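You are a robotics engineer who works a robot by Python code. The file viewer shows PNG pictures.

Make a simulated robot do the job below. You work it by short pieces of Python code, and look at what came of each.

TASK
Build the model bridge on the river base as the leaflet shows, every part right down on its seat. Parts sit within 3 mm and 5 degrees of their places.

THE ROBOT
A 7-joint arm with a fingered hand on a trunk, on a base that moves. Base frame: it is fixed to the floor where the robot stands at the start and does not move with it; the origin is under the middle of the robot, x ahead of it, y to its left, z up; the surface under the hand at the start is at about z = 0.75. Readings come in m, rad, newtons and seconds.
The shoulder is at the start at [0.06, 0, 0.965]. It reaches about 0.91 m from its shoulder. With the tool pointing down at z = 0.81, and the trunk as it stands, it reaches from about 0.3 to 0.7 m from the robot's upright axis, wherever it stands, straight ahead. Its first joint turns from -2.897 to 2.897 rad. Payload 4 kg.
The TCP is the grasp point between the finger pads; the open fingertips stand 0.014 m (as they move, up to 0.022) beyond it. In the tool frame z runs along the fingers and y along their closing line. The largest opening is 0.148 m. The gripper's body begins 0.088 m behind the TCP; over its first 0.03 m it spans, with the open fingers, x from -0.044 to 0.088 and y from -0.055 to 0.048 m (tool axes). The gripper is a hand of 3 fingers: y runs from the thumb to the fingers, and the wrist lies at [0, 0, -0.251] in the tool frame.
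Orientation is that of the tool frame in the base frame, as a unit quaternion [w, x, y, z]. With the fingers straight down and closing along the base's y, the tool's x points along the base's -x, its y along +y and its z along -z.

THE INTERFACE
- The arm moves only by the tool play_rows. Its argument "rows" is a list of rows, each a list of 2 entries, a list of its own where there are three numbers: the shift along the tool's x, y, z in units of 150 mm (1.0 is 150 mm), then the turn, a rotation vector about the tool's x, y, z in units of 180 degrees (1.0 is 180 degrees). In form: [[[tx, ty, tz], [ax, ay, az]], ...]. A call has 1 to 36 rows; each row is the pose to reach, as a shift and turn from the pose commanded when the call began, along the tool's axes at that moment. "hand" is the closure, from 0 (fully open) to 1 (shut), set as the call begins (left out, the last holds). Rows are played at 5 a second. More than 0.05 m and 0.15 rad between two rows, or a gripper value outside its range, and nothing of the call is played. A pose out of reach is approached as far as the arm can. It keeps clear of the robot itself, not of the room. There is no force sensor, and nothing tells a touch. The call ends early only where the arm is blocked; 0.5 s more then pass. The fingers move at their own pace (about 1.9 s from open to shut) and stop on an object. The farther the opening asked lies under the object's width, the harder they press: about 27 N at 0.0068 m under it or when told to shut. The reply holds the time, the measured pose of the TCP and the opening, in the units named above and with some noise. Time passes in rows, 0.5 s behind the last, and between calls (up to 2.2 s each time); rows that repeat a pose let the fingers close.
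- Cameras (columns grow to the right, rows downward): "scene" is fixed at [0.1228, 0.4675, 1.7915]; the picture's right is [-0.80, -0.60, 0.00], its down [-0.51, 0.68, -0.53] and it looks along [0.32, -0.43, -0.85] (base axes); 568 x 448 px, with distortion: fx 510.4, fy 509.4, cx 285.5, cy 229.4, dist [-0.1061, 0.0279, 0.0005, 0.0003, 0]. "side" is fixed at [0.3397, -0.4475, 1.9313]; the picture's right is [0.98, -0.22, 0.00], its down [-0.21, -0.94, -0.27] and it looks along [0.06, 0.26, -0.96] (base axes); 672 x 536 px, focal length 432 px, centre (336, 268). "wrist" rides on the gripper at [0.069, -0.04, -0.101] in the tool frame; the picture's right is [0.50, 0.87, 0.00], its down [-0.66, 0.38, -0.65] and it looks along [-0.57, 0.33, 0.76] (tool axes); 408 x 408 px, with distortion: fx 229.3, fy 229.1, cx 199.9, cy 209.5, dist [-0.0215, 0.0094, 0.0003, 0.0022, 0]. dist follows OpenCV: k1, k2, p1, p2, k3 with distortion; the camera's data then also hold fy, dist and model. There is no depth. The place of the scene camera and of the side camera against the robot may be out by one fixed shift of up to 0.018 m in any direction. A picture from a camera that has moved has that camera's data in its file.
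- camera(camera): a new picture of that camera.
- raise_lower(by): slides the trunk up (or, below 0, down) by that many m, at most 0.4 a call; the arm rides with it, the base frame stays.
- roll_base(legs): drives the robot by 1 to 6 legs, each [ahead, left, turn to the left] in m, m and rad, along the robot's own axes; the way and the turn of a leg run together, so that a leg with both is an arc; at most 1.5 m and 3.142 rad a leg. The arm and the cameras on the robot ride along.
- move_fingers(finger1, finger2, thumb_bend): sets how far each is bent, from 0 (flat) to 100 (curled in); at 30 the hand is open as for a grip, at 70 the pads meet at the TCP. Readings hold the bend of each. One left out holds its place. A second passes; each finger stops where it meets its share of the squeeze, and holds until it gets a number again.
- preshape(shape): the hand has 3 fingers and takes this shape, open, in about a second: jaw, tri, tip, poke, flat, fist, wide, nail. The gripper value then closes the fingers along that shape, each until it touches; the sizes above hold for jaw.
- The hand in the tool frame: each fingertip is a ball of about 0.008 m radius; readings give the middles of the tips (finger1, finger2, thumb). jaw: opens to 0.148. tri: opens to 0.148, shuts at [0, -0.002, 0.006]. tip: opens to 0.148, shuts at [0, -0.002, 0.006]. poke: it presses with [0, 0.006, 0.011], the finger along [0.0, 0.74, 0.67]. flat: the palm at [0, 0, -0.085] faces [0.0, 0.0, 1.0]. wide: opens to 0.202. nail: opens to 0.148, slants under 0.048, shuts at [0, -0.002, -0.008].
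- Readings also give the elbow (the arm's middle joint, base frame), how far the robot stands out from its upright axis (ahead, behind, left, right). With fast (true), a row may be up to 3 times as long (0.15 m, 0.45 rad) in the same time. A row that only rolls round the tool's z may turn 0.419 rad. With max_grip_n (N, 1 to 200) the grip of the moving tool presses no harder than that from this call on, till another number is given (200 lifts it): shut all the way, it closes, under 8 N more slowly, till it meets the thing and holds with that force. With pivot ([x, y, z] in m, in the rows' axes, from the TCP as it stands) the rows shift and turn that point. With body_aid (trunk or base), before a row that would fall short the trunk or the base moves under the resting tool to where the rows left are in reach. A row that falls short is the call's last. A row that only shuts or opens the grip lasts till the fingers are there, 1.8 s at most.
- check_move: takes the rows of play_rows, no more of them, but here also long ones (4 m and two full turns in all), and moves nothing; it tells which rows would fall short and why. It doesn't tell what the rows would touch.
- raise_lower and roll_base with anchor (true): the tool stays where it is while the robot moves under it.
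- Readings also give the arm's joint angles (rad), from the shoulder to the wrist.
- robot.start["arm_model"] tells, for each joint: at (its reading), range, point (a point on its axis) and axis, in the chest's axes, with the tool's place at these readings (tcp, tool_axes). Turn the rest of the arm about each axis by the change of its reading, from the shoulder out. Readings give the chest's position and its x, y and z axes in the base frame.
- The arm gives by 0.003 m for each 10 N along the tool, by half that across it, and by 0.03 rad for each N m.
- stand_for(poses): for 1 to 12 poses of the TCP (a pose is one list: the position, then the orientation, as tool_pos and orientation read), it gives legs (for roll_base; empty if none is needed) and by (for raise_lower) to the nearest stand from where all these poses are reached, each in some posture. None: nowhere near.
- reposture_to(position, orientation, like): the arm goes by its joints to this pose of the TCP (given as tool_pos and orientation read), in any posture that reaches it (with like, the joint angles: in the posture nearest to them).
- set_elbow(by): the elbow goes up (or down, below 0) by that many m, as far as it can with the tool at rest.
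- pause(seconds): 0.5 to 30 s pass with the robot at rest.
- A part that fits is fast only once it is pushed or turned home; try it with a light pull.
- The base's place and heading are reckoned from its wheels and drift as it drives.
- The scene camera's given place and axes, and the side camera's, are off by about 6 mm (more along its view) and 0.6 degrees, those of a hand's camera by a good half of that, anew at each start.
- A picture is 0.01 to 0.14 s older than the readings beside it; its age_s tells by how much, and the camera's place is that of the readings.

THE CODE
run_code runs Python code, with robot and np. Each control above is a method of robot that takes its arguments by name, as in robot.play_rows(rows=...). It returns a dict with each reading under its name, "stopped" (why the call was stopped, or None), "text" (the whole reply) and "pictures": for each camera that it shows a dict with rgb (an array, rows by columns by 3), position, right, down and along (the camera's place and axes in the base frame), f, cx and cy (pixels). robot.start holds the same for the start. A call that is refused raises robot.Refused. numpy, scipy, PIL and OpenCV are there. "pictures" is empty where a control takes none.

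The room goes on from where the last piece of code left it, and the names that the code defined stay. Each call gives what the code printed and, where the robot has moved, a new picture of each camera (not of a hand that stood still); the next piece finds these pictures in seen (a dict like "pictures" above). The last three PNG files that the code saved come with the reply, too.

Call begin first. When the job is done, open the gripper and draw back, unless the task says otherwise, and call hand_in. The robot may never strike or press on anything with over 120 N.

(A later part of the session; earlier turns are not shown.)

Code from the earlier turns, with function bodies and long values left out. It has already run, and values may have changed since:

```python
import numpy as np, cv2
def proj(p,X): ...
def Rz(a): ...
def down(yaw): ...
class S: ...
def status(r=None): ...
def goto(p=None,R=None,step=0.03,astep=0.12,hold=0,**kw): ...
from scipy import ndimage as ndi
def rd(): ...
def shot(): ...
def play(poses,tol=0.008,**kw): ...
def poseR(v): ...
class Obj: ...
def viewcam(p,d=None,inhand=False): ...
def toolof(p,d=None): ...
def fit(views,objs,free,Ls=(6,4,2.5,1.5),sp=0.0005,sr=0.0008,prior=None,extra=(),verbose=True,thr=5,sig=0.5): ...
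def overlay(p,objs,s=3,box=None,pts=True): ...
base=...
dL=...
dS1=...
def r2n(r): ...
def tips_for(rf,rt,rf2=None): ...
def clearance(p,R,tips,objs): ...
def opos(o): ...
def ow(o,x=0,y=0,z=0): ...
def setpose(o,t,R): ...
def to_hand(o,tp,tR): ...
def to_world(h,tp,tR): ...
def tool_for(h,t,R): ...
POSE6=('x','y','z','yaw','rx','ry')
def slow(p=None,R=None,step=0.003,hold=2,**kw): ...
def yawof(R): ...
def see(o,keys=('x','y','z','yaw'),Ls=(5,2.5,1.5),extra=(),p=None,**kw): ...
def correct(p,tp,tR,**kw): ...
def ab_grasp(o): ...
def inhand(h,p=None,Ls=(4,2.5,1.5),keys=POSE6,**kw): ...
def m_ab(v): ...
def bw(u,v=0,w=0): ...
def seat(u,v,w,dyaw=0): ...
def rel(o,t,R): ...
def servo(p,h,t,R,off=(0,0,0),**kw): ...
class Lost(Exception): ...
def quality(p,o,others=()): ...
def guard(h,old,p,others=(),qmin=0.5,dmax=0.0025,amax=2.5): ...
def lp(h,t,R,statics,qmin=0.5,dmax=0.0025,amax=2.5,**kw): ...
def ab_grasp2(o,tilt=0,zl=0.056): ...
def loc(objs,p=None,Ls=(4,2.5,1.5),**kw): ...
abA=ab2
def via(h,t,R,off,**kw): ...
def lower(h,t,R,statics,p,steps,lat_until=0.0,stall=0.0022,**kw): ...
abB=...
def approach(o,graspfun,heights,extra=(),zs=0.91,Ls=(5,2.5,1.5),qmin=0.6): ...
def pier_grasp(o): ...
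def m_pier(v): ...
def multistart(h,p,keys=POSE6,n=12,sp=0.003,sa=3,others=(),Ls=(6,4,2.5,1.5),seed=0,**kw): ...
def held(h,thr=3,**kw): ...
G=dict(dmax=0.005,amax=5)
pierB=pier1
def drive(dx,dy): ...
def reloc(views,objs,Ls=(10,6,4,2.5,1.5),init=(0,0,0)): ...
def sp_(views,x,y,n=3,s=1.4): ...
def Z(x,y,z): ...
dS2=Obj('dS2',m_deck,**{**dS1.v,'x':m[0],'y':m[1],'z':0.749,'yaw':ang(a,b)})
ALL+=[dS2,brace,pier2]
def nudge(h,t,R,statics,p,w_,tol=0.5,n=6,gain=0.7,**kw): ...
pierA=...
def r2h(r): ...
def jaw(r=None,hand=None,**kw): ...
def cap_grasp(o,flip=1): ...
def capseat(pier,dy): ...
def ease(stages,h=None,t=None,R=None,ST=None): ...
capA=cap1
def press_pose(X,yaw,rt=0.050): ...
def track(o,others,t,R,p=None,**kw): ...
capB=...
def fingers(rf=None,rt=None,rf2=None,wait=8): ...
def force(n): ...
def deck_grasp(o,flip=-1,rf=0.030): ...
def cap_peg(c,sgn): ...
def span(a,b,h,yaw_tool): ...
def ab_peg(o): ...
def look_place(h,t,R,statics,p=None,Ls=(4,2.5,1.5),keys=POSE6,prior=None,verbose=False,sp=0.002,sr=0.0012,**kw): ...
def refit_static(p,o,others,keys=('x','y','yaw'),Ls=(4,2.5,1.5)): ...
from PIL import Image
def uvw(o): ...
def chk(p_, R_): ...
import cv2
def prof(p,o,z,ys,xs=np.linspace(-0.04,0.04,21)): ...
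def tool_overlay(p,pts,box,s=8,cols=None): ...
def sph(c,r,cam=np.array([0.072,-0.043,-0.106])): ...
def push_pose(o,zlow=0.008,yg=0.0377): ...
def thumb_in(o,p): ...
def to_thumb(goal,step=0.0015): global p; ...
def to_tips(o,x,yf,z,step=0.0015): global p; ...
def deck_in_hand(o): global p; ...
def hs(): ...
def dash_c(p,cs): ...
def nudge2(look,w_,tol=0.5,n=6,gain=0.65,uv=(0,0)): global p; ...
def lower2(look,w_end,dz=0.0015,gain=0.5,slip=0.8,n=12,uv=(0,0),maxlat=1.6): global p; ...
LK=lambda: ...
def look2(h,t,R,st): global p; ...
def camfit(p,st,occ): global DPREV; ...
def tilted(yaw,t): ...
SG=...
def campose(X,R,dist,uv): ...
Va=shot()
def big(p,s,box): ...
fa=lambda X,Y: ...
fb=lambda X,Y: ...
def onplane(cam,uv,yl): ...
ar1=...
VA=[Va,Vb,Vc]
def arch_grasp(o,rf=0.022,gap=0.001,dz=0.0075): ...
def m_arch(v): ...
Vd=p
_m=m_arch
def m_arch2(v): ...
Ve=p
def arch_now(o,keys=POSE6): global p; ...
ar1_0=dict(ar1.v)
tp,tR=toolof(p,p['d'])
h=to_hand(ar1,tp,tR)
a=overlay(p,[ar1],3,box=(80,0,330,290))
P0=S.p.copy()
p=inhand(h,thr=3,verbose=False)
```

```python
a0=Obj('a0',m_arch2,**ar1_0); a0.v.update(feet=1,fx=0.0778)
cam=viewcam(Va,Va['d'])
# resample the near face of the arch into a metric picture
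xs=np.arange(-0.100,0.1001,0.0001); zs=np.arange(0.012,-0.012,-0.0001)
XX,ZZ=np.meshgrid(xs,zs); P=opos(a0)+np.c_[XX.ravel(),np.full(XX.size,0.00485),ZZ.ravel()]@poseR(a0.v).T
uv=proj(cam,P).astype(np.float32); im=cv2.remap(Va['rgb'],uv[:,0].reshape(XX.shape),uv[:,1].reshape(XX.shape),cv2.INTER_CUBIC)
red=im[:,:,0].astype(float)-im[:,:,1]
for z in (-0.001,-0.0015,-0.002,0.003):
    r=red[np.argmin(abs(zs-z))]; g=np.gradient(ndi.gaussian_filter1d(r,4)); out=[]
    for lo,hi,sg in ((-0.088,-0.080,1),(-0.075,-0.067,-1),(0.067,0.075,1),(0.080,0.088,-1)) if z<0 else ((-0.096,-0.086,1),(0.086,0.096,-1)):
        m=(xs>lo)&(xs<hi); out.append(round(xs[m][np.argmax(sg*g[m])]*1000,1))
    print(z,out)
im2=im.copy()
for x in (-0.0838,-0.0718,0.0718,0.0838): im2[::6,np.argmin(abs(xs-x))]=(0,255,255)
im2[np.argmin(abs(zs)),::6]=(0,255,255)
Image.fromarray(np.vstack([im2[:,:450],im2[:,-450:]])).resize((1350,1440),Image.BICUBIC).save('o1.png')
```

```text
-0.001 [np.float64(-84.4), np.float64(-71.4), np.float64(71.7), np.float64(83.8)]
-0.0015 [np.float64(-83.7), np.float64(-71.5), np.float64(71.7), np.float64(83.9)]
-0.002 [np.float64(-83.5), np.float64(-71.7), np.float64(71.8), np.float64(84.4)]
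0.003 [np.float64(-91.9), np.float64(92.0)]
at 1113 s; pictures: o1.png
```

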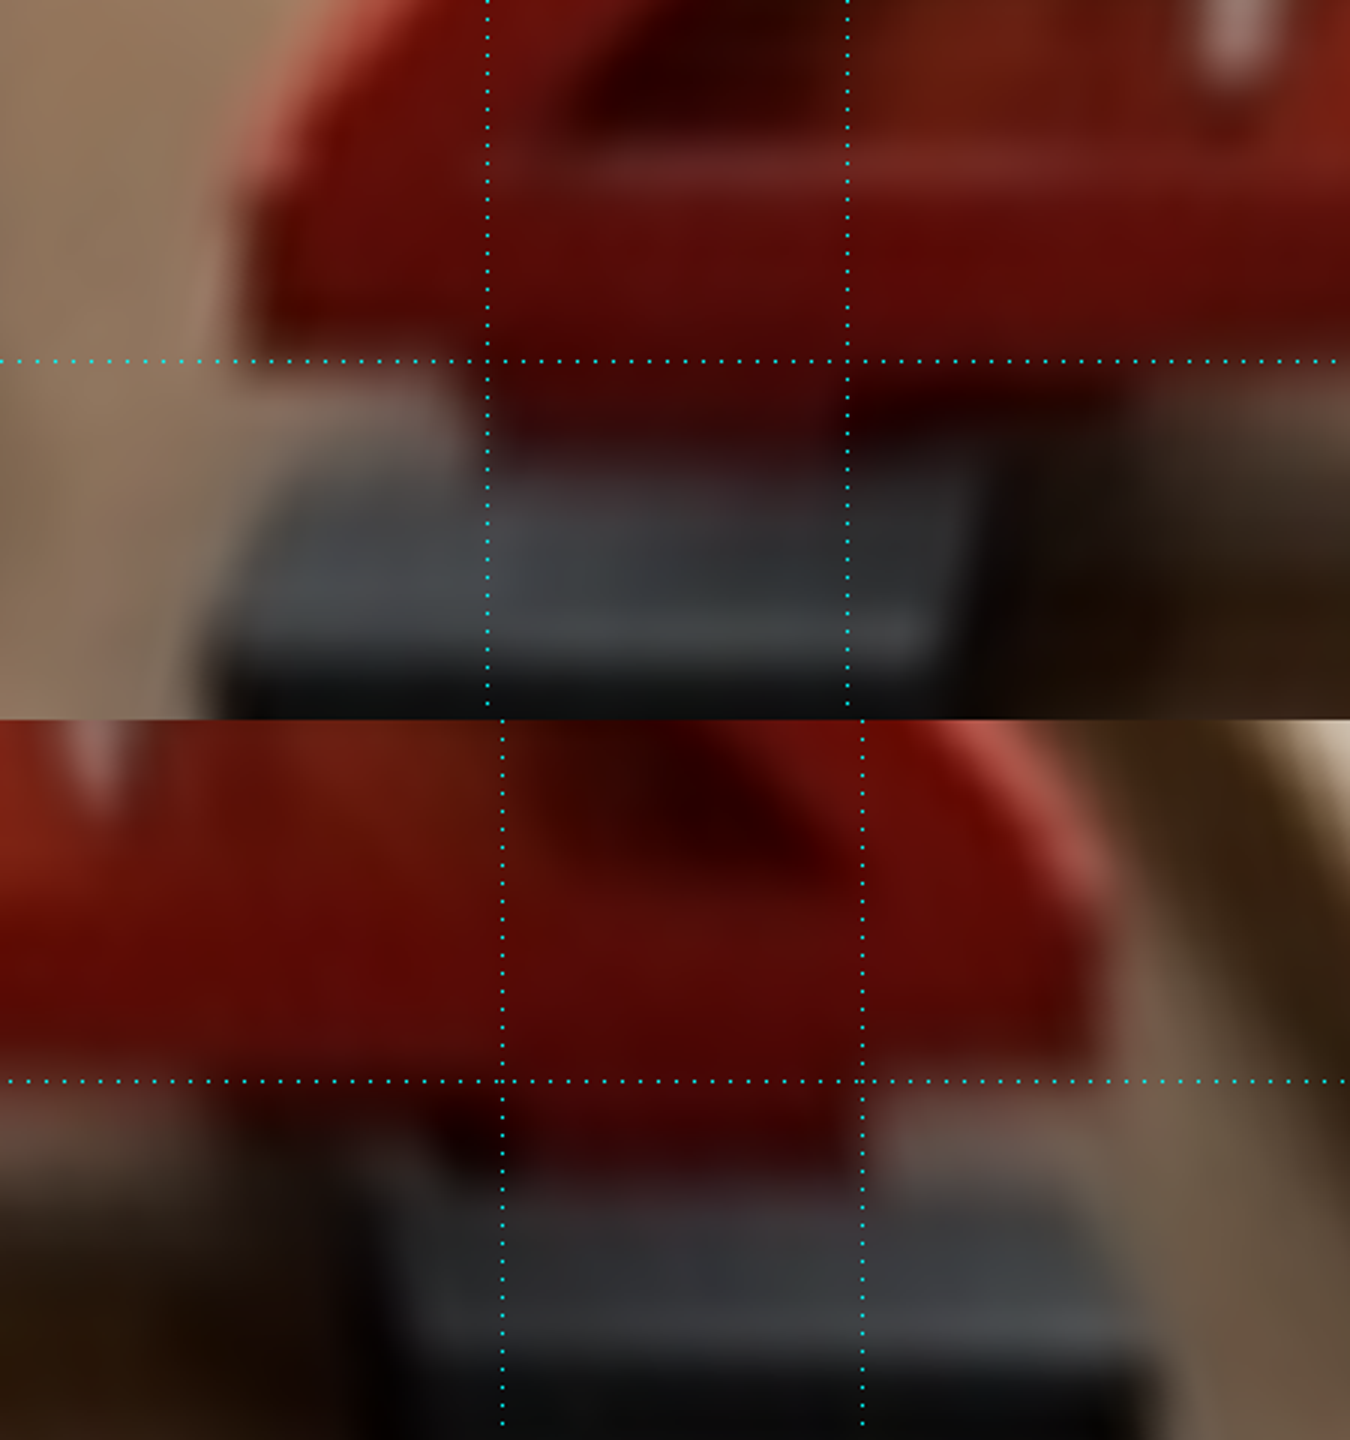

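```python
h.v.update(ex=0.0918,L=0.0918,fx=0.07785,fl=0.0105,ft=0.0095,fh=0.0105,feet=1); h.v['x']+=0.0008
p=shot()
fit([p],[h],[(h,k) for k in list(POSE6)+['fl','fh']],Ls=(2.5,1.5,1.2),thr=3); hs()
Image.fromarray(overlay(p,[h],10,box=(220,0,310,100))).save('o1.png')
Image.fromarray(overlay(p,[h],8,box=(140,130,260,245))).save('o2.png')
```

```text
edges 237 rms 0.177 | ar1H.x=0.52(0.17) ar1H.y=-1.61(0.14) ar1H.z=-62.85(0.28) ar1H.yaw=180.07(0.11) ar1H.rx=3.46(0.10) ar1H.ry=-0.24(0.18) ar1H.fl=11.11(0.91) ar1H.fh=7.65(1.05)
inhand [  0.5  -1.6 -62.8] [180.07   3.46  -0.24] q 0.84 [[20.1, 13.2, 5.5], [-18.5, 13.1, 6.0], [0.3, -8.0, 4.9]]
at 1113 s; pictures: o1.png, o2.png
```

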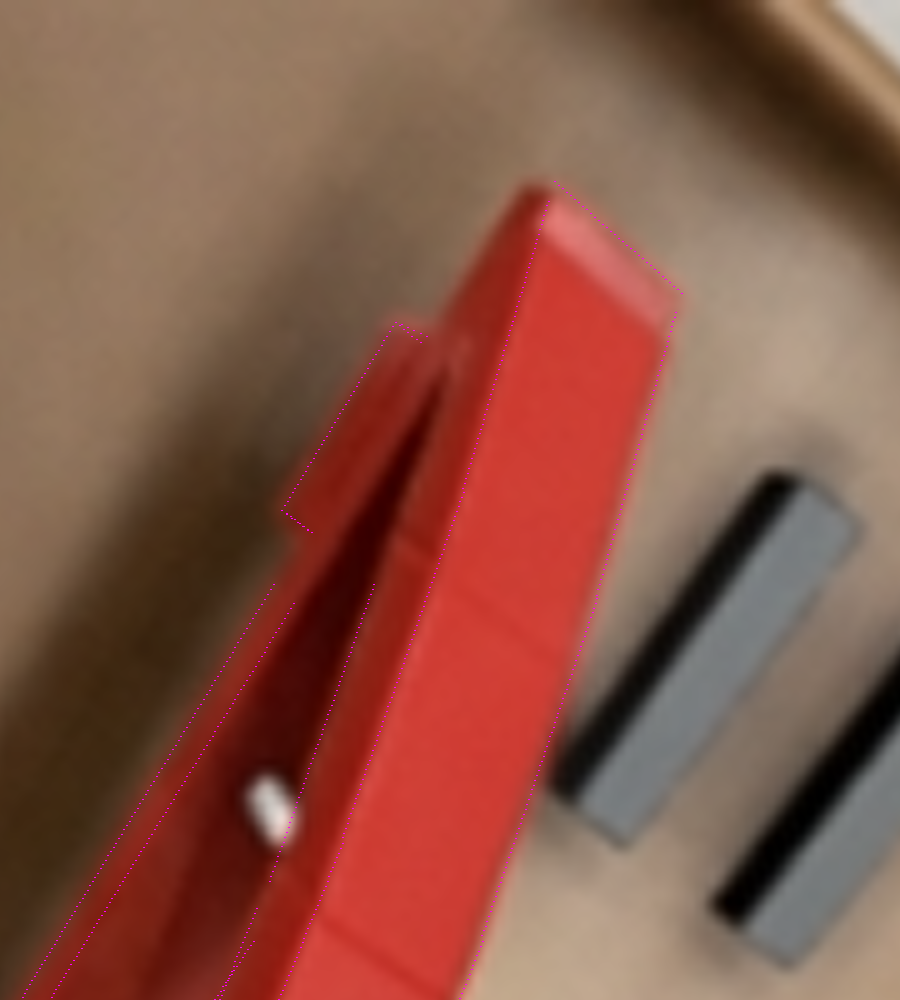

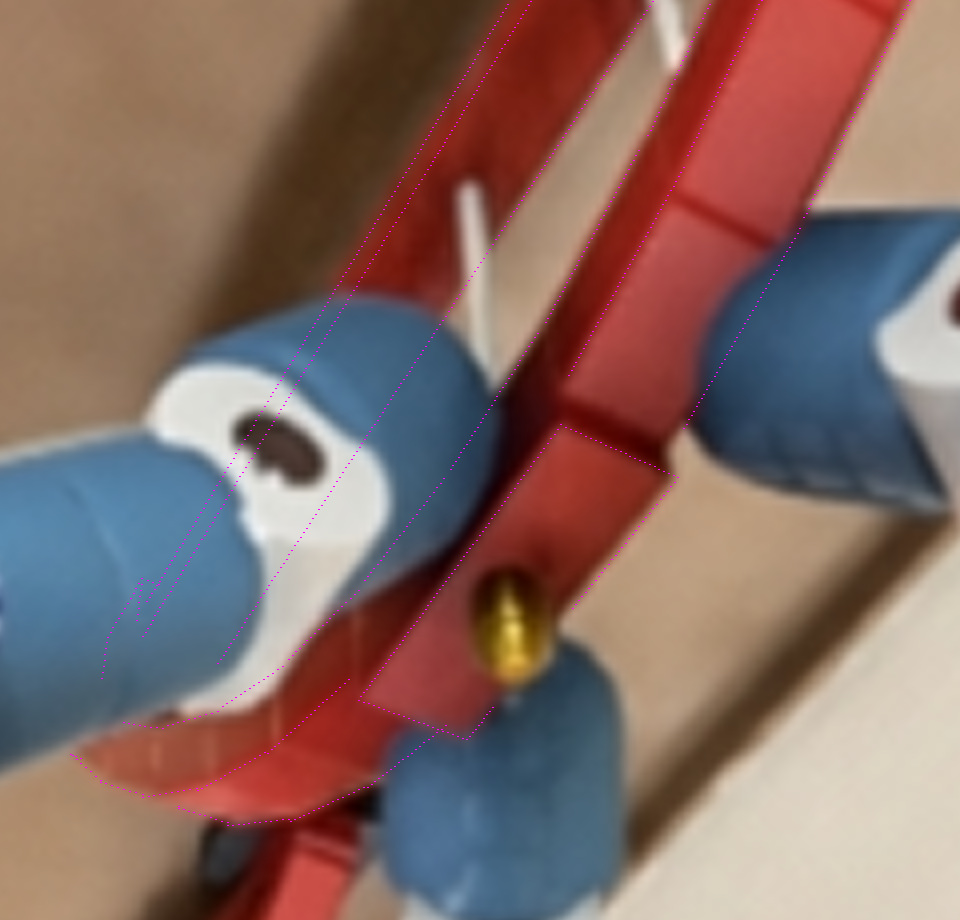

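```python
h.v.update(fh=0.0077,fl=0.0112); FOOT=0.011
goto(np.array([0.46,-0.27,0.90]),S.R,step=0.008,hold=0)
goto(np.array([0.44,-0.24,0.965]),S.R,step=0.008,hold=2)
p=held(h,**G); hs()
def arch_seat(sgn): return ow(dL,0,sgn*0.021,0.012),Rz(dL.v['yaw'])
tA,RA=arch_seat(-1)
tp,tR=tool_for(h,tA+[0,0,0.042],RA); print(tp,yawof(tR),tR.round(3))
assert abs(yawof(tR)+88)<5
goto(tp,tR,step=0.012,astep=0.03,hold=2)
p=held(h,**G); hs()
via(h,tA,RA,(0,0,0.031),step=0.003)
ST=[dL,dS1,dS2,capB,base]
def look3(h,t,R,st,keys=POSE6,verbose=True):
    global p
    old=dict(h.v)
    p=camfit(shot(),st,[h]); d=p['d'].copy()
    fit([p],[h],[(h,k) for k in keys],Ls=(3,2,1.3),thr=3,verbose=False,prior={'x':0.001,'z':0.001,'ry':0.7}); p['d']=d
    o=to_world(h,*toolof(p,d)); dd,a=rel(o,t,R); p['h']=dict(h.v); p['rel']=(dd,a); p['o']=o
    ref=Obj('r',h.model,**HREF); ft=lambda o_:np.array([ow(o_,s*0.078,0,-0.01) for s in(-1,1)])
    p['slip']=np.abs(ft(h)-ft(ref)).max()*1000
    feet=(Rz(base.v['yaw']).T@(ft(o)-(t+np.array([[s*0.078,0,-0.01] for s in(-1,1)])@R.T)).T).T*1000; p['feet']=feet
    print('seat',dd.round(2),'rot',a.round(2),'feet',feet.round(1).tolist(),'| hand',(opos(h)*1000).round(1),np.round([h.v[k] for k in('yaw','rx','ry')],2),'slip',round(p['slip'],2),'q',np.round(p['qs'],2),round(quality(p,h),2))
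    return p
HREF=dict(h.v)
LK=lambda: look3(h,tA,RA,ST)
p=LK()
Image.fromarray(overlay(p,[h]+ST,3)).save('o1.png')
```

```text
edges 247 rms 0.2 | ar1H.x=0.59(0.09) ar1H.y=-1.55(0.11) ar1H.z=-63.08(0.34) ar1H.yaw=180.06(0.10) ar1H.rx=3.52(0.10) ar1H.ry=-0.38(0.24)
  fit quality 0.86 shift 0.2 mm 0.1 deg
inhand [  0.6  -1.6 -63.1] [180.06   3.52  -0.38] q 0.86 [[20.1, 13.2, 5.5], [-18.5, 13.1, 6.0], [0.3, -8.0, 4.9]]
[0.4398 0.2228 0.9646] -88.35836466190662 [[-0.029  0.998  0.061]
 [ 1.     0.029 -0.005]
 [-0.007  0.061 -0.998]]
edges 247 rms 0.186 | ar1H.x=0.42(0.09) ar1H.y=-1.47(0.10) ar1H.z=-63.27(0.29) ar1H.yaw=180.24(0.09) ar1H.rx=3.56(0.09) ar1H.ry=-0.55(0.20)
  fit quality 0.85 shift 0.3 mm 0.2 deg
inhand [  0.4  -1.5 -63.3] [180.24   3.56  -0.55] q 0.85 [[20.1, 13.2, 5.5], [-18.5, 13.1, 6.0], [0.3, -8.0, 4.9]]
seat [-0.43  1.3  31.82] rot [-0.03  0.03 -0.07] feet [[-0.4, 1.4, 31.9], [-0.4, 1.2, 31.8]] | hand [  0.4  -1.6 -63.2] [180.21   3.63  -0.52] slip 0.15 q [0.92 0.   1.   0.   0.98] 0.86
at 1128 s; pictures: scene, wrist, side, o1.png
```

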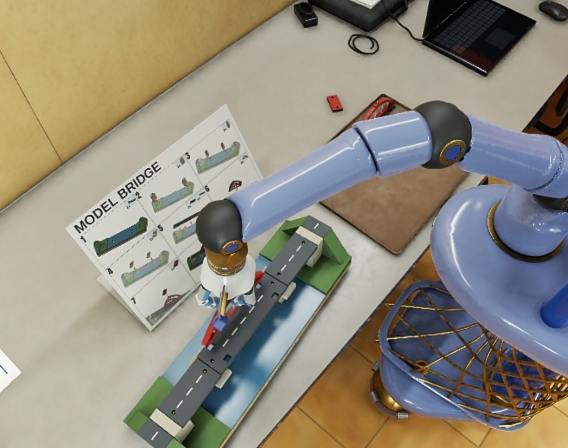

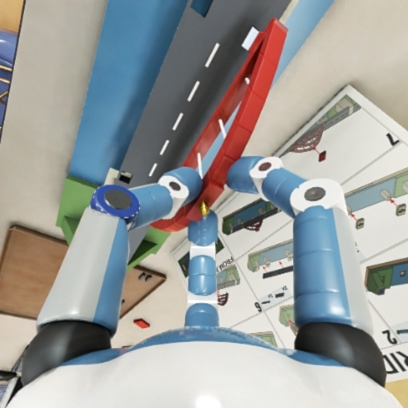

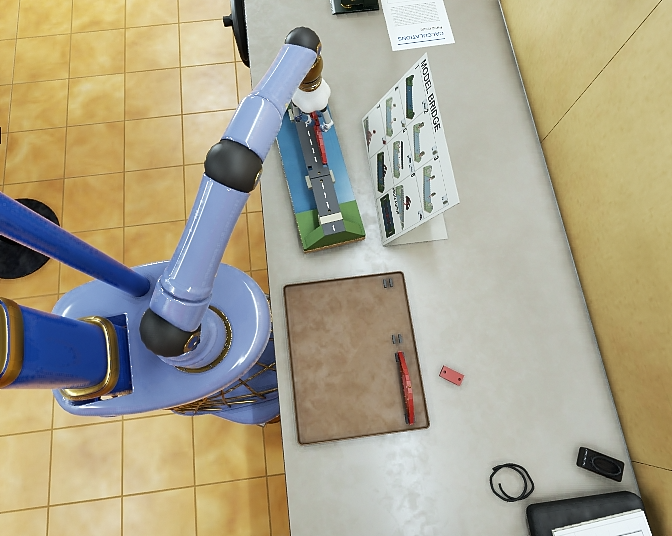

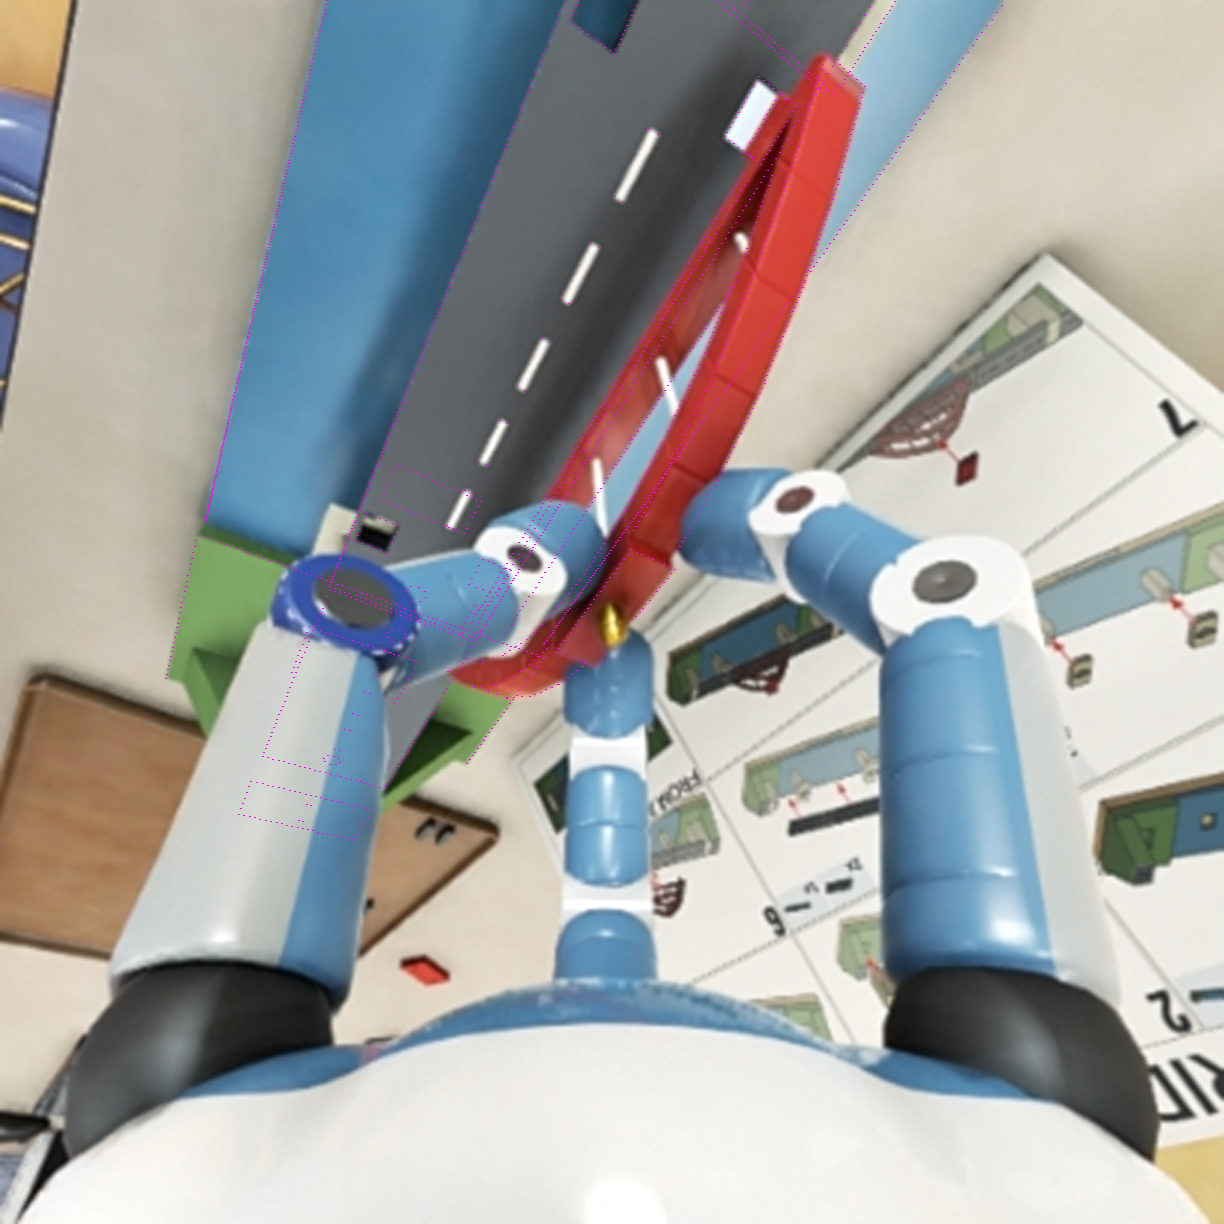

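```python
ST=[dL,base,dS2]
d=p['rel'][0]/1000
slow(S.p-Rz(base.v['yaw'])@np.r_[0.8*d[:2],d[2]-0.018],step=0.0015); p=LK()
print(nudge2(LK,0.0145,tol=0.4,gain=0.55))
Image.fromarray(overlay(p,[h]+ST,10,box=(200,0,310,100))).save('o1.png')
```

```text
seat [-0.83  0.47 17.36] rot [ 0.07 -0.   -0.15] feet [[-0.8, 0.7, 17.4], [-0.8, 0.3, 17.4]] | hand [  0.4  -1.7 -63.2] [180.13   3.73  -0.52] slip 0.44 q [0.97 0.99 1.  ] 0.84
seat [ 0.25  0.58 14.83] rot [ 0.08  0.01 -0.14] feet [[0.2, 0.8, 14.8], [0.2, 0.4, 14.8]] | hand [  0.4  -1.7 -63.1] [180.14   3.72  -0.51] slip 0.43 q [0.99 0.99 1.  ] 0.85
seat [ 0.24  0.62 14.92] rot [ 0.08 -0.   -0.14] feet [[0.2, 0.8, 14.9], [0.2, 0.4, 14.9]] | hand [  0.4  -1.7 -63.1] [180.13   3.72  -0.51] slip 0.44 q [0.98 0.99 1.  ] 0.83
seat [-0.36 -0.01 14.42] rot [ 0.06  0.05 -0.16] feet [[-0.4, 0.2, 14.5], [-0.4, -0.2, 14.3]] | hand [  0.4  -1.7 -63.2] [180.11   3.74  -0.49] slip 0.46 q [0.97 0.98 1.  ] 0.84
True
at 1133 s; pictures: scene, wrist, side, o1.png
```

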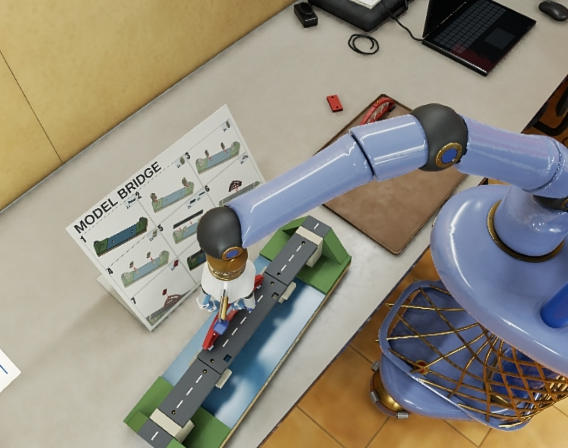

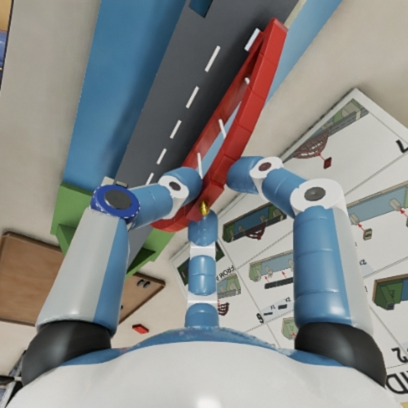

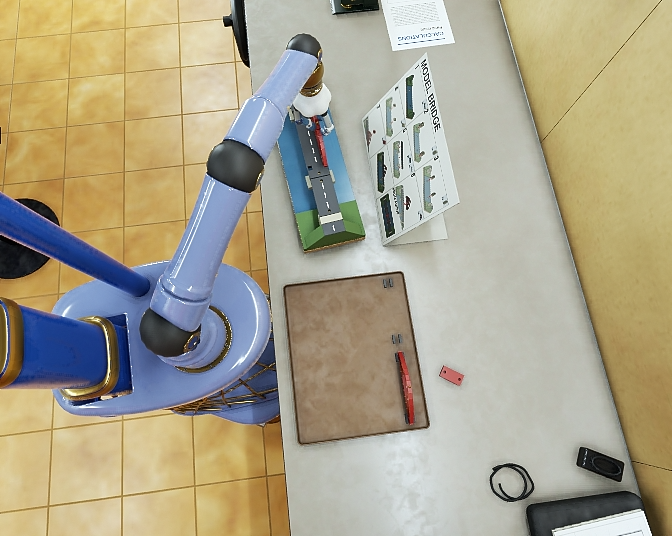

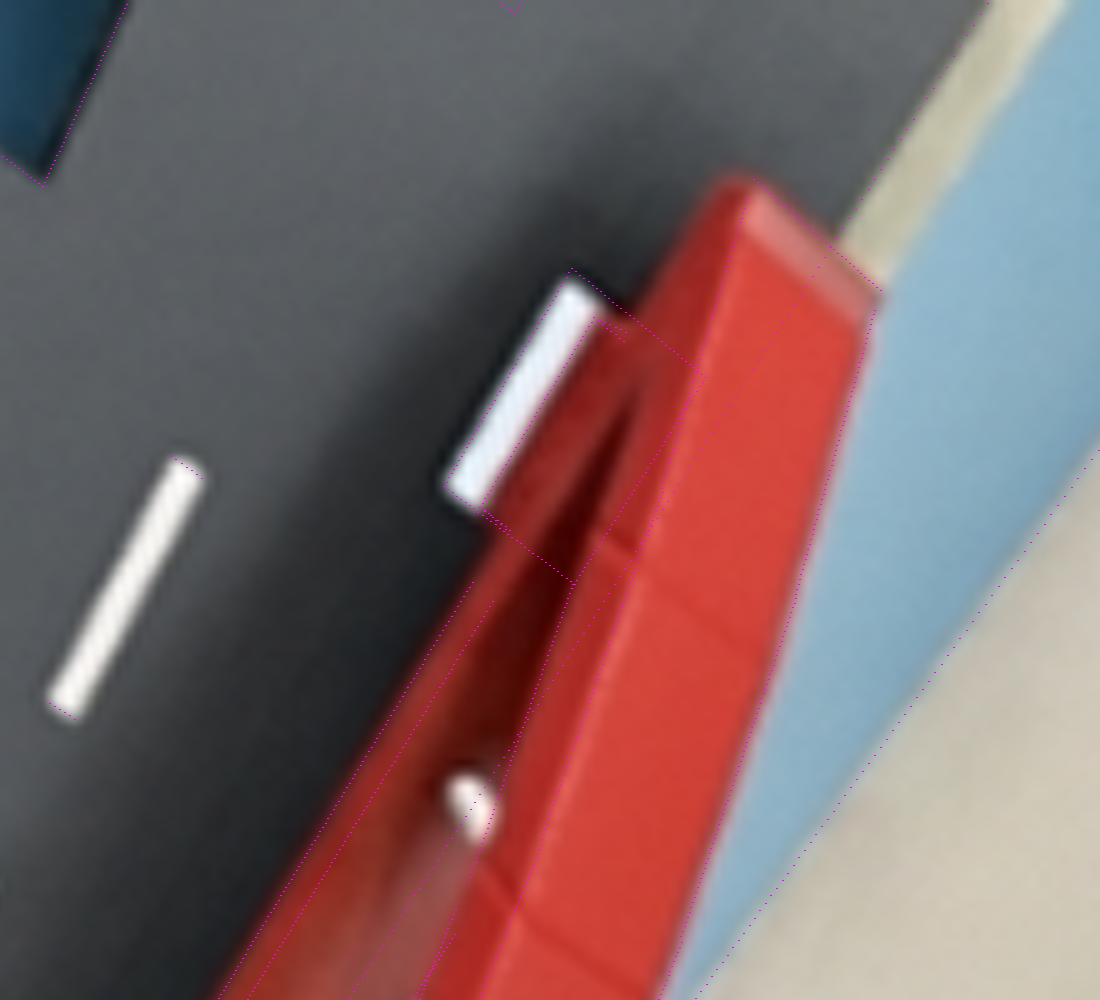

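```python
HREF=dict(h.v)
ok=lower2(LK,0.005,uv=(0.1,0),gain=0.4,slip=0.9,n=8); print(ok)
Image.fromarray(overlay(p,[h]+ST,10,box=(200,0,310,100))).save('o1.png')
```

```text
seat [-0.06 -0.06 12.92] rot [ 0.03  0.   -0.15] feet [[-0.1, 0.1, 12.9], [-0.1, -0.3, 12.9]] | hand [  0.4  -1.7 -63.2] [180.13   3.72  -0.5 ] slip 0.07 q [0.98 0.98 1.  ] 0.85
seat [-0.79 -0.38 11.3 ] rot [ 0.03 -0.03 -0.14] feet [[-0.8, -0.2, 11.3], [-0.8, -0.6, 11.3]] | hand [  0.4  -1.7 -63.1] [180.14   3.72  -0.52] slip 0.12 q [0.97 0.99 1.  ] 0.9
seat [ 0.15 -0.24 10.41] rot [ 0.04 -0.01 -0.15] feet [[0.2, -0.0, 10.4], [0.2, -0.4, 10.4]] | hand [  0.4  -1.7 -63.2] [180.12   3.73  -0.51] slip 0.05 q [0.99 0.98 1.  ] 0.88
seat [ 0.44 -0.25  8.94] rot [ 0.19 -0.04 -0.08] feet [[0.4, -0.1, 8.9], [0.4, -0.3, 9.0]] | hand [  0.4  -1.9 -63. ] [180.17   3.85  -0.49] slip 0.28 q [0.99 0.98 1.  ] 0.88
seat [0.07 0.25 7.75] rot [-0.02  0.04 -0.16] feet [[0.1, 0.5, 7.8], [0.1, 0.0, 7.7]] | hand [  0.4  -1.7 -62.9] [180.11   3.61  -0.38] slip 0.48 q [0.98 0.98 1.  ] 0.89
seat [-0.27  0.4   5.51] rot [ 0.01 -0.23 -0.07] feet [[-0.2, 0.5, 5.2], [-0.2, 0.3, 5.8]] | hand [  0.   -1.7 -63. ] [180.22   3.67  -0.79] slip 0.59 q [0.88 0.98 1.  ] 0.9
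seat [-0.31  0.28  5.36] rot [ 0.05 -0.25 -0.12] feet [[-0.3, 0.4, 5.0], [-0.3, 0.1, 5.7]] | hand [  0.1  -1.7 -63.1] [180.18   3.71  -0.78] slip 0.5 q [0.96 0.98 1.  ] 0.91
True
at 1139 s; pictures: scene, wrist, side, o1.png
```

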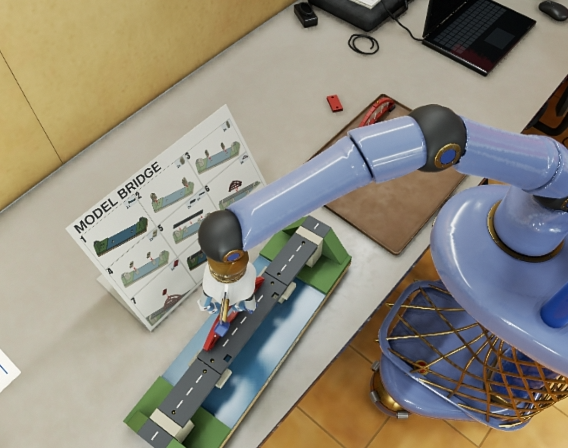

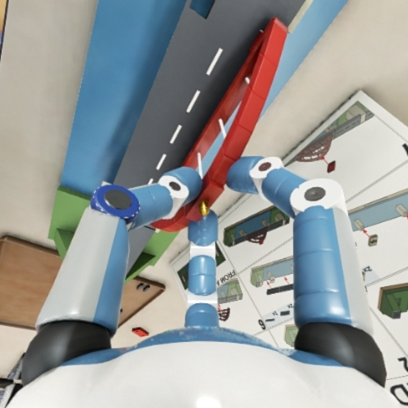

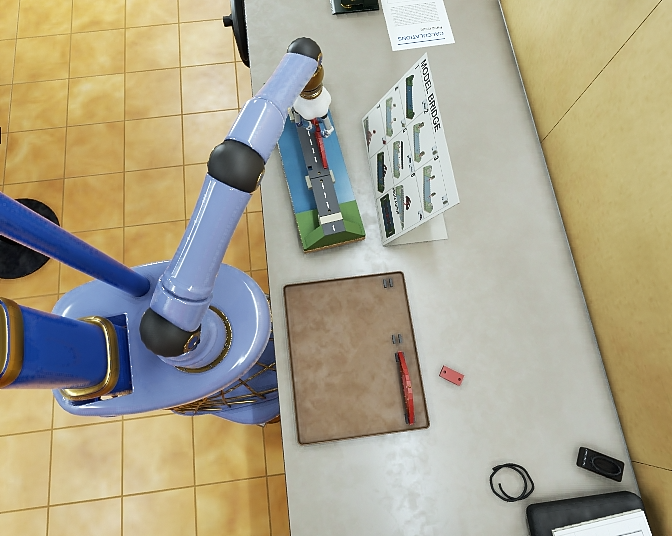

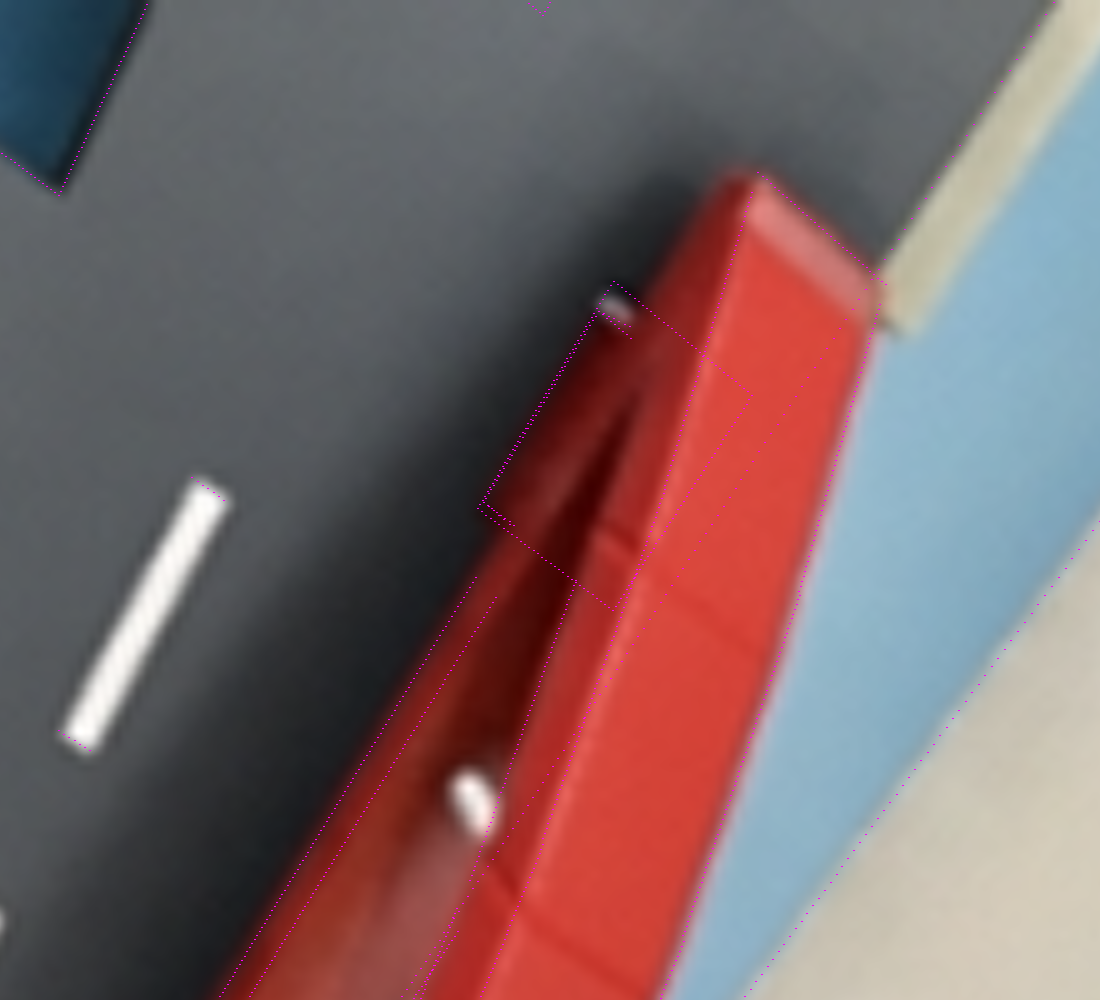

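```python
ok=lower2(LK,0.0002,uv=(0.3,0),gain=0.45,slip=1.2,n=7); print(ok); status()
Image.fromarray(overlay(p,[h]+ST,4,box=(80,0,330,290))).save('o1.png')
```

```text
seat [0.21 0.   4.43] rot [-0.01 -0.02 -0.11] feet [[0.2, 0.1, 4.4], [0.2, -0.1, 4.5]] | hand [  0.4  -1.7 -63.1] [180.18   3.67  -0.55] slip 0.2 q [0.86 0.98 1.  ] 0.91
seat [ 0.6  -0.25  3.05] rot [-0.05  0.19 -0.12] feet [[0.6, -0.1, 3.3], [0.6, -0.4, 2.8]] | hand [  0.5  -1.7 -63.1] [180.16   3.64  -0.38] slip 0.25 q [0.94 0.99 1.  ] 0.92
seat [0.31 0.32 1.13] rot [-0.09  0.02 -0.11] feet [[0.3, 0.4, 1.2], [0.3, 0.2, 1.1]] | hand [  0.4  -1.6 -63.2] [180.18   3.58  -0.52] slip 0.27 q [0.93 0.98 1.  ] 0.8
seat [0.49 0.27 0.61] rot [-0.04  0.04 -0.11] feet [[0.5, 0.4, 0.7], [0.5, 0.1, 0.5]] | hand [  0.5  -1.6 -63. ] [180.16   3.63  -0.5 ] slip 0.27 q [0.98 0.98 1.  ] 0.83
True
t 1142.6 pos [0.4403 0.2249 0.9237] err mm [-1.3  0.7  1.5] rot err deg [0.   0.   0.06] w 0.0136 bend [62.0, 62.0, 69.0] stopped None
at 1143 s; pictures: scene, wrist, side, o1.png
```

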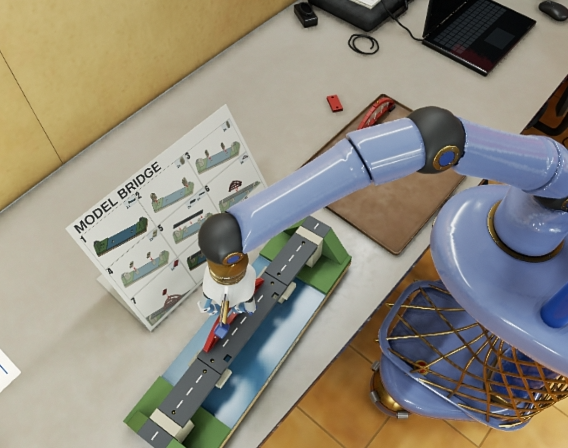

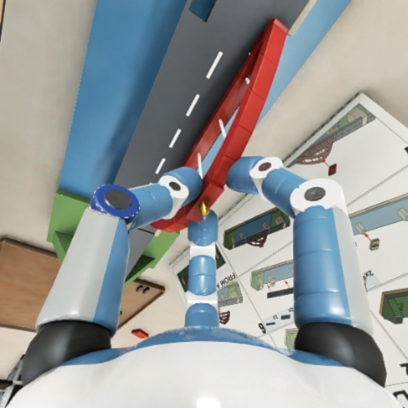

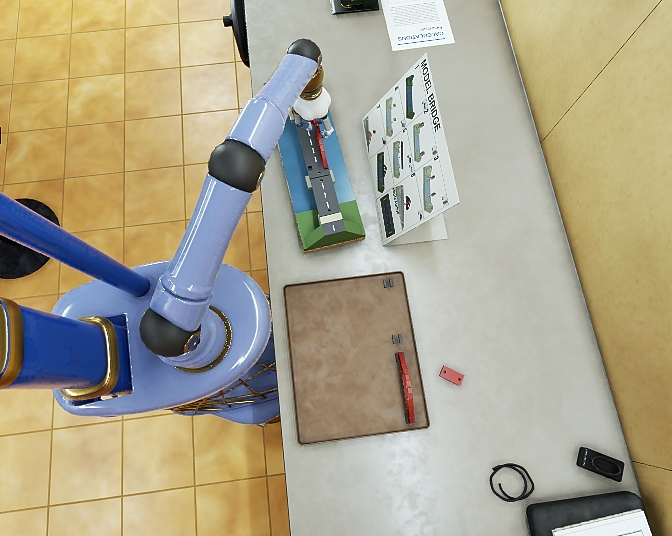

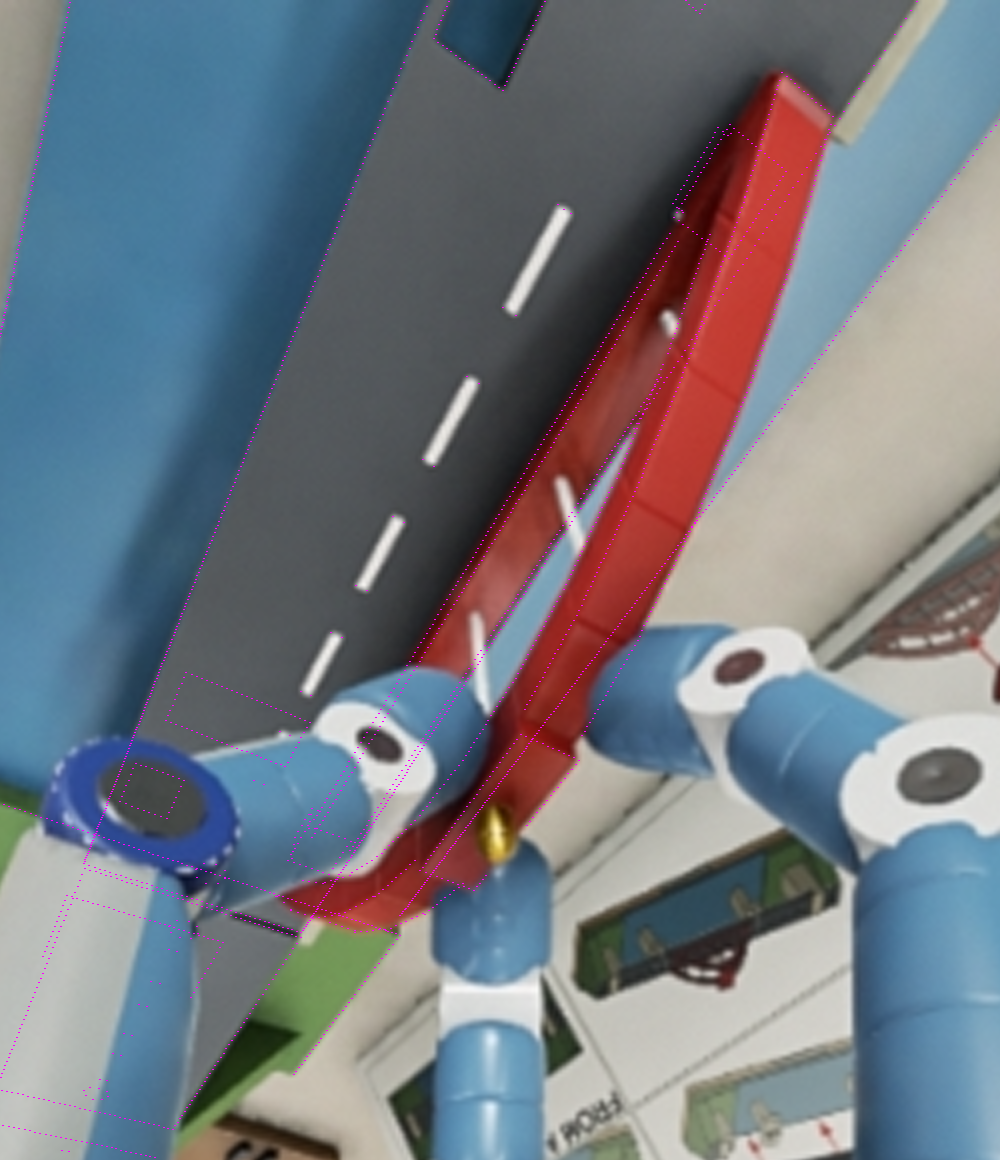

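```python
force(2); robot.pause(seconds=1.5); rd()
fingers(None,0.024)
fingers(0.036,0.024); robot.pause(seconds=1.0); rd(); print((np.array(S.last['fingertips'])*1000).round(1))
arA=Obj('arA',m_arch2,**h.v); setpose(arA,tA,RA); arA.v['feet']=0
p=camfit(shot(),ST,[arA]); fit([p],[arA]+ST,[(arA,k) for k in POSE6],Ls=(4,2.5,1.5),thr=3,sp=0.002,d0=p['d']); print(rel(arA,tA,RA))
Image.fromarray(overlay(p,[arA]+ST,4,box=(80,0,330,290))).save('o1.png')
```

```text
fingers r mm [23.2 21.9 25. ] z [5.2 6.2 6.7] bend [63.0, 63.0, 62.0] waited 8
fingers r mm [37.2 37.5 24.7] z [5.4 4.7 6. ] bend [54.0, 55.0, 60.0] waited 6
[[ 32.2  18.7   5.4]
 [-32.6  18.6   4.7]
 [  0.2 -24.7   6. ]]
edges 644 rms 0.238 | arA.x=442.00(0.12) arA.y=222.44(0.14) arA.z=860.24(0.25) arA.yaw=91.66(0.08) arA.rx=-0.20(0.10) arA.ry=0.05(0.18)
(array([0.596 , 0.0887, 0.6475]), array([-0.2004,  0.0513, -0.0418]))
at 1156 s; pictures: scene, wrist, side, o1.png
```

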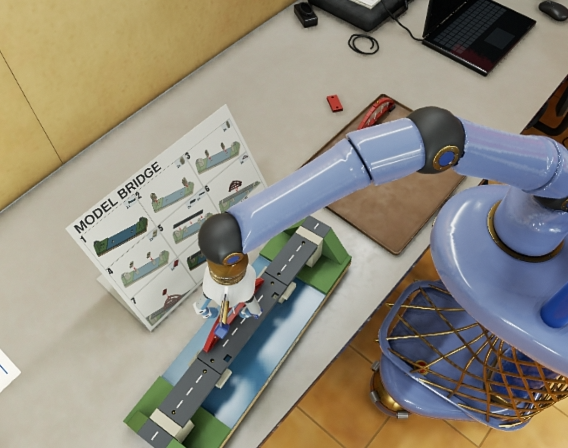

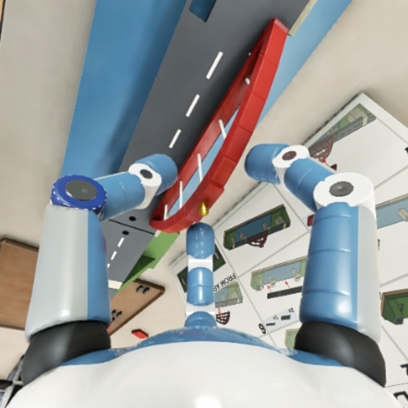

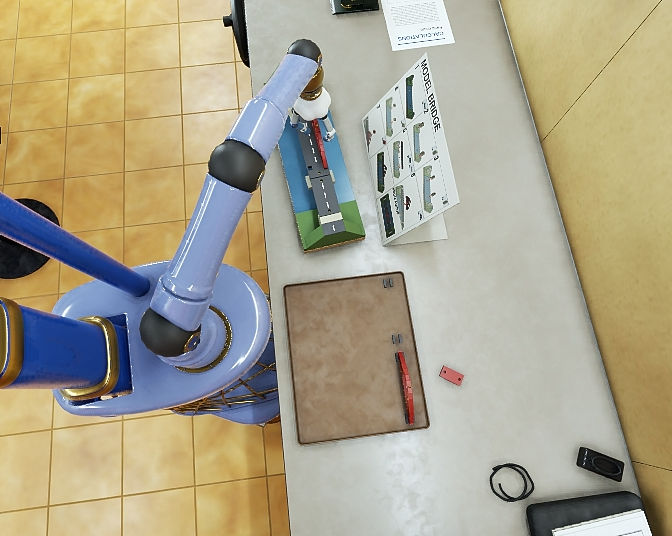

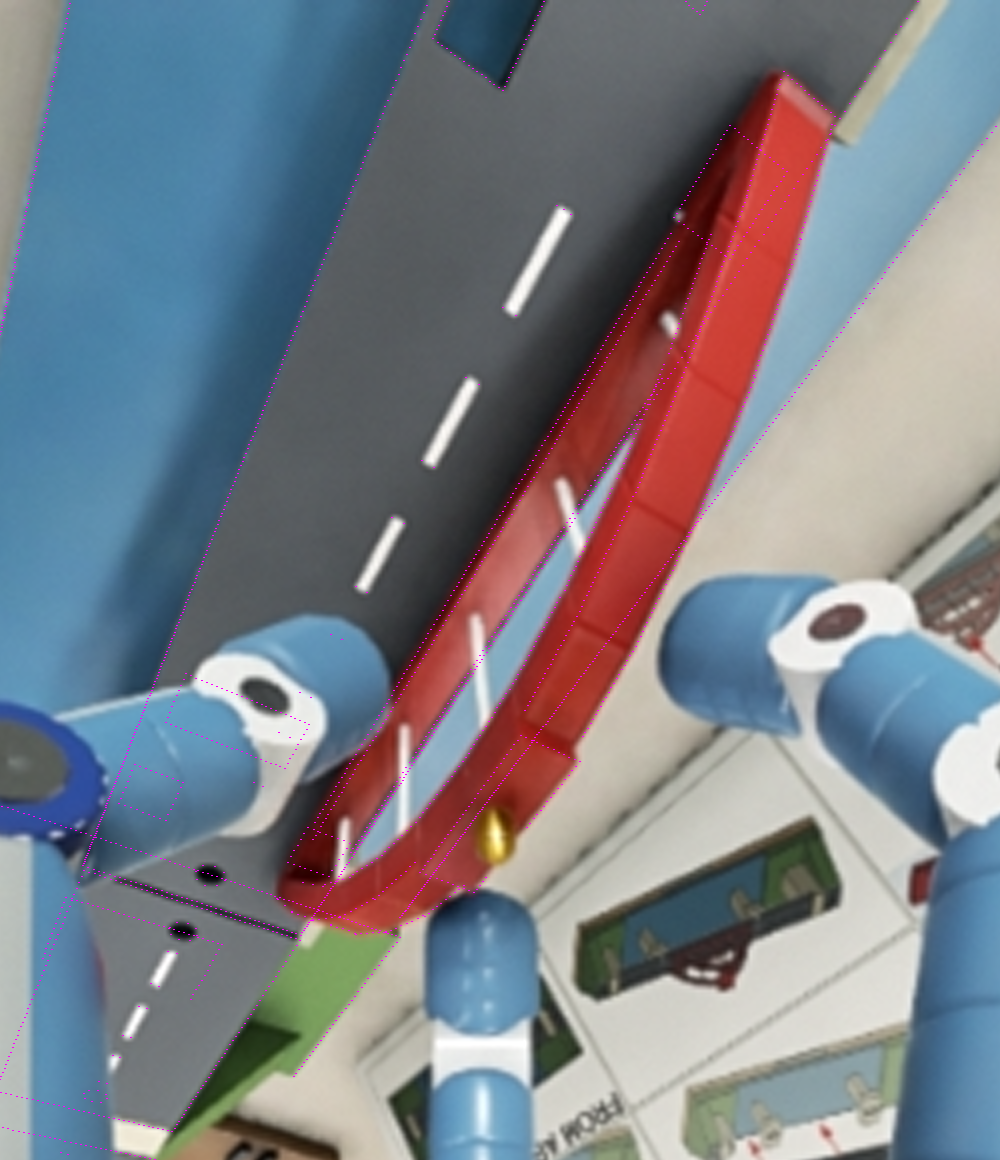

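```python
force(8)
slow(S.p+[0,0,0.02],step=0.002)
goto(S.p+[0,0,0.03],S.R,step=0.006,hold=1)
fingers(0.075,0.075)
if arA not in ALL: ALL.append(arA)
Rv=tilted(-28.3,20*SG); X=ow(arA,0,0,0.02)
pp=campose(X,Rv,0.215,(200,190)); print(pp,[(pp+Rv@t).round(3) for t in tips_for(0.075,0.075)],clearance(pp,Rv,tips_for(0.075,0.075),[arA,dL]))
```

```text
fingers r mm [75.8 76.1 75.8] z [5.8 5.7 5.7] bend [33.0, 33.0, 33.0] waited 6
[0.3783 0.2216 0.929 ] [array([0.343, 0.286, 0.91 ]), array([0.451, 0.224, 0.949]), array([0.347, 0.156, 0.91 ])] {'arA': np.float64(6.6), 'dL': np.float64(60.9)}
at 1165 s; pictures: scene, wrist, side
```

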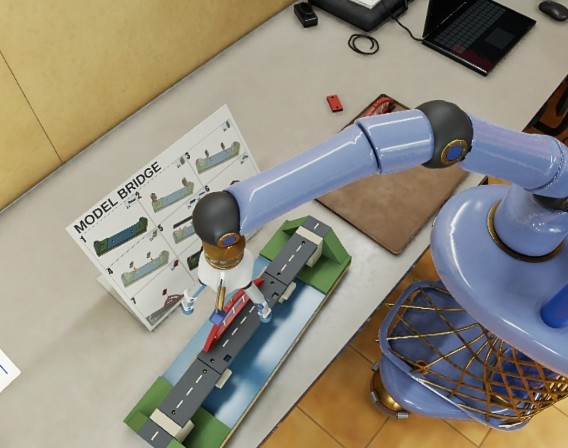

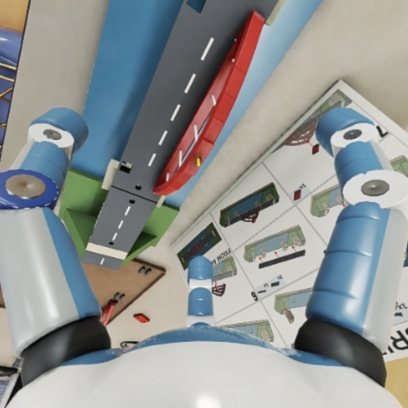

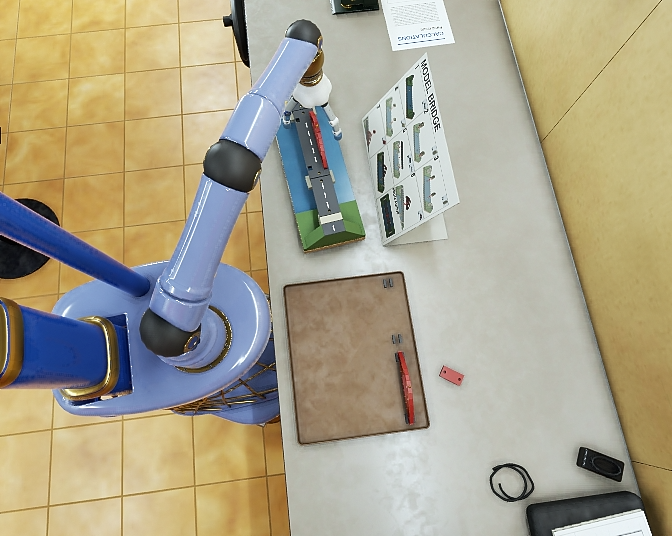

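```python
Vtop=shot()
pp=np.array([0.335,0.221,0.925]); print(clearance(pp,Rv,tips_for(0.075,0.075),[arA,dL]))
goto(np.array([0.335,0.221,0.975]),down(-60),step=0.010,astep=0.08,hold=0)
goto(pp,Rv,step=0.008,astep=0.08,hold=3); Vs=shot()
BR=[base,abA,abB,pierA,pierB,capA,capB,dS1,dL,dS2,arA]
fit([Vtop,Vs],BR,[(arA,k) for k in POSE6],Ls=(4,2.5,1.5),thr=3,sp=0.0015); print(rel(arA,tA,RA))
Image.fromarray(big(Vs,6,(70,130,330,290))).save('o1.png'); Image.fromarray(overlay(Vs,BR,6,box=(70,130,330,290))).save('o2.png')
```

```text
{'arA': np.float64(24.0), 'dL': np.float64(77.1)}
edges 1411 rms 0.237 | arA.x=442.00(0.10) arA.y=222.18(0.11) arA.z=859.95(0.10) arA.yaw=91.63(0.07) arA.rx=0.06(0.10) arA.ry=-0.22(0.11)
(array([0.3406, 0.0904, 0.3613]), array([ 0.062 , -0.2177, -0.0743]))
at 1170 s; pictures: scene, wrist, side, o1.png, o2.png
```

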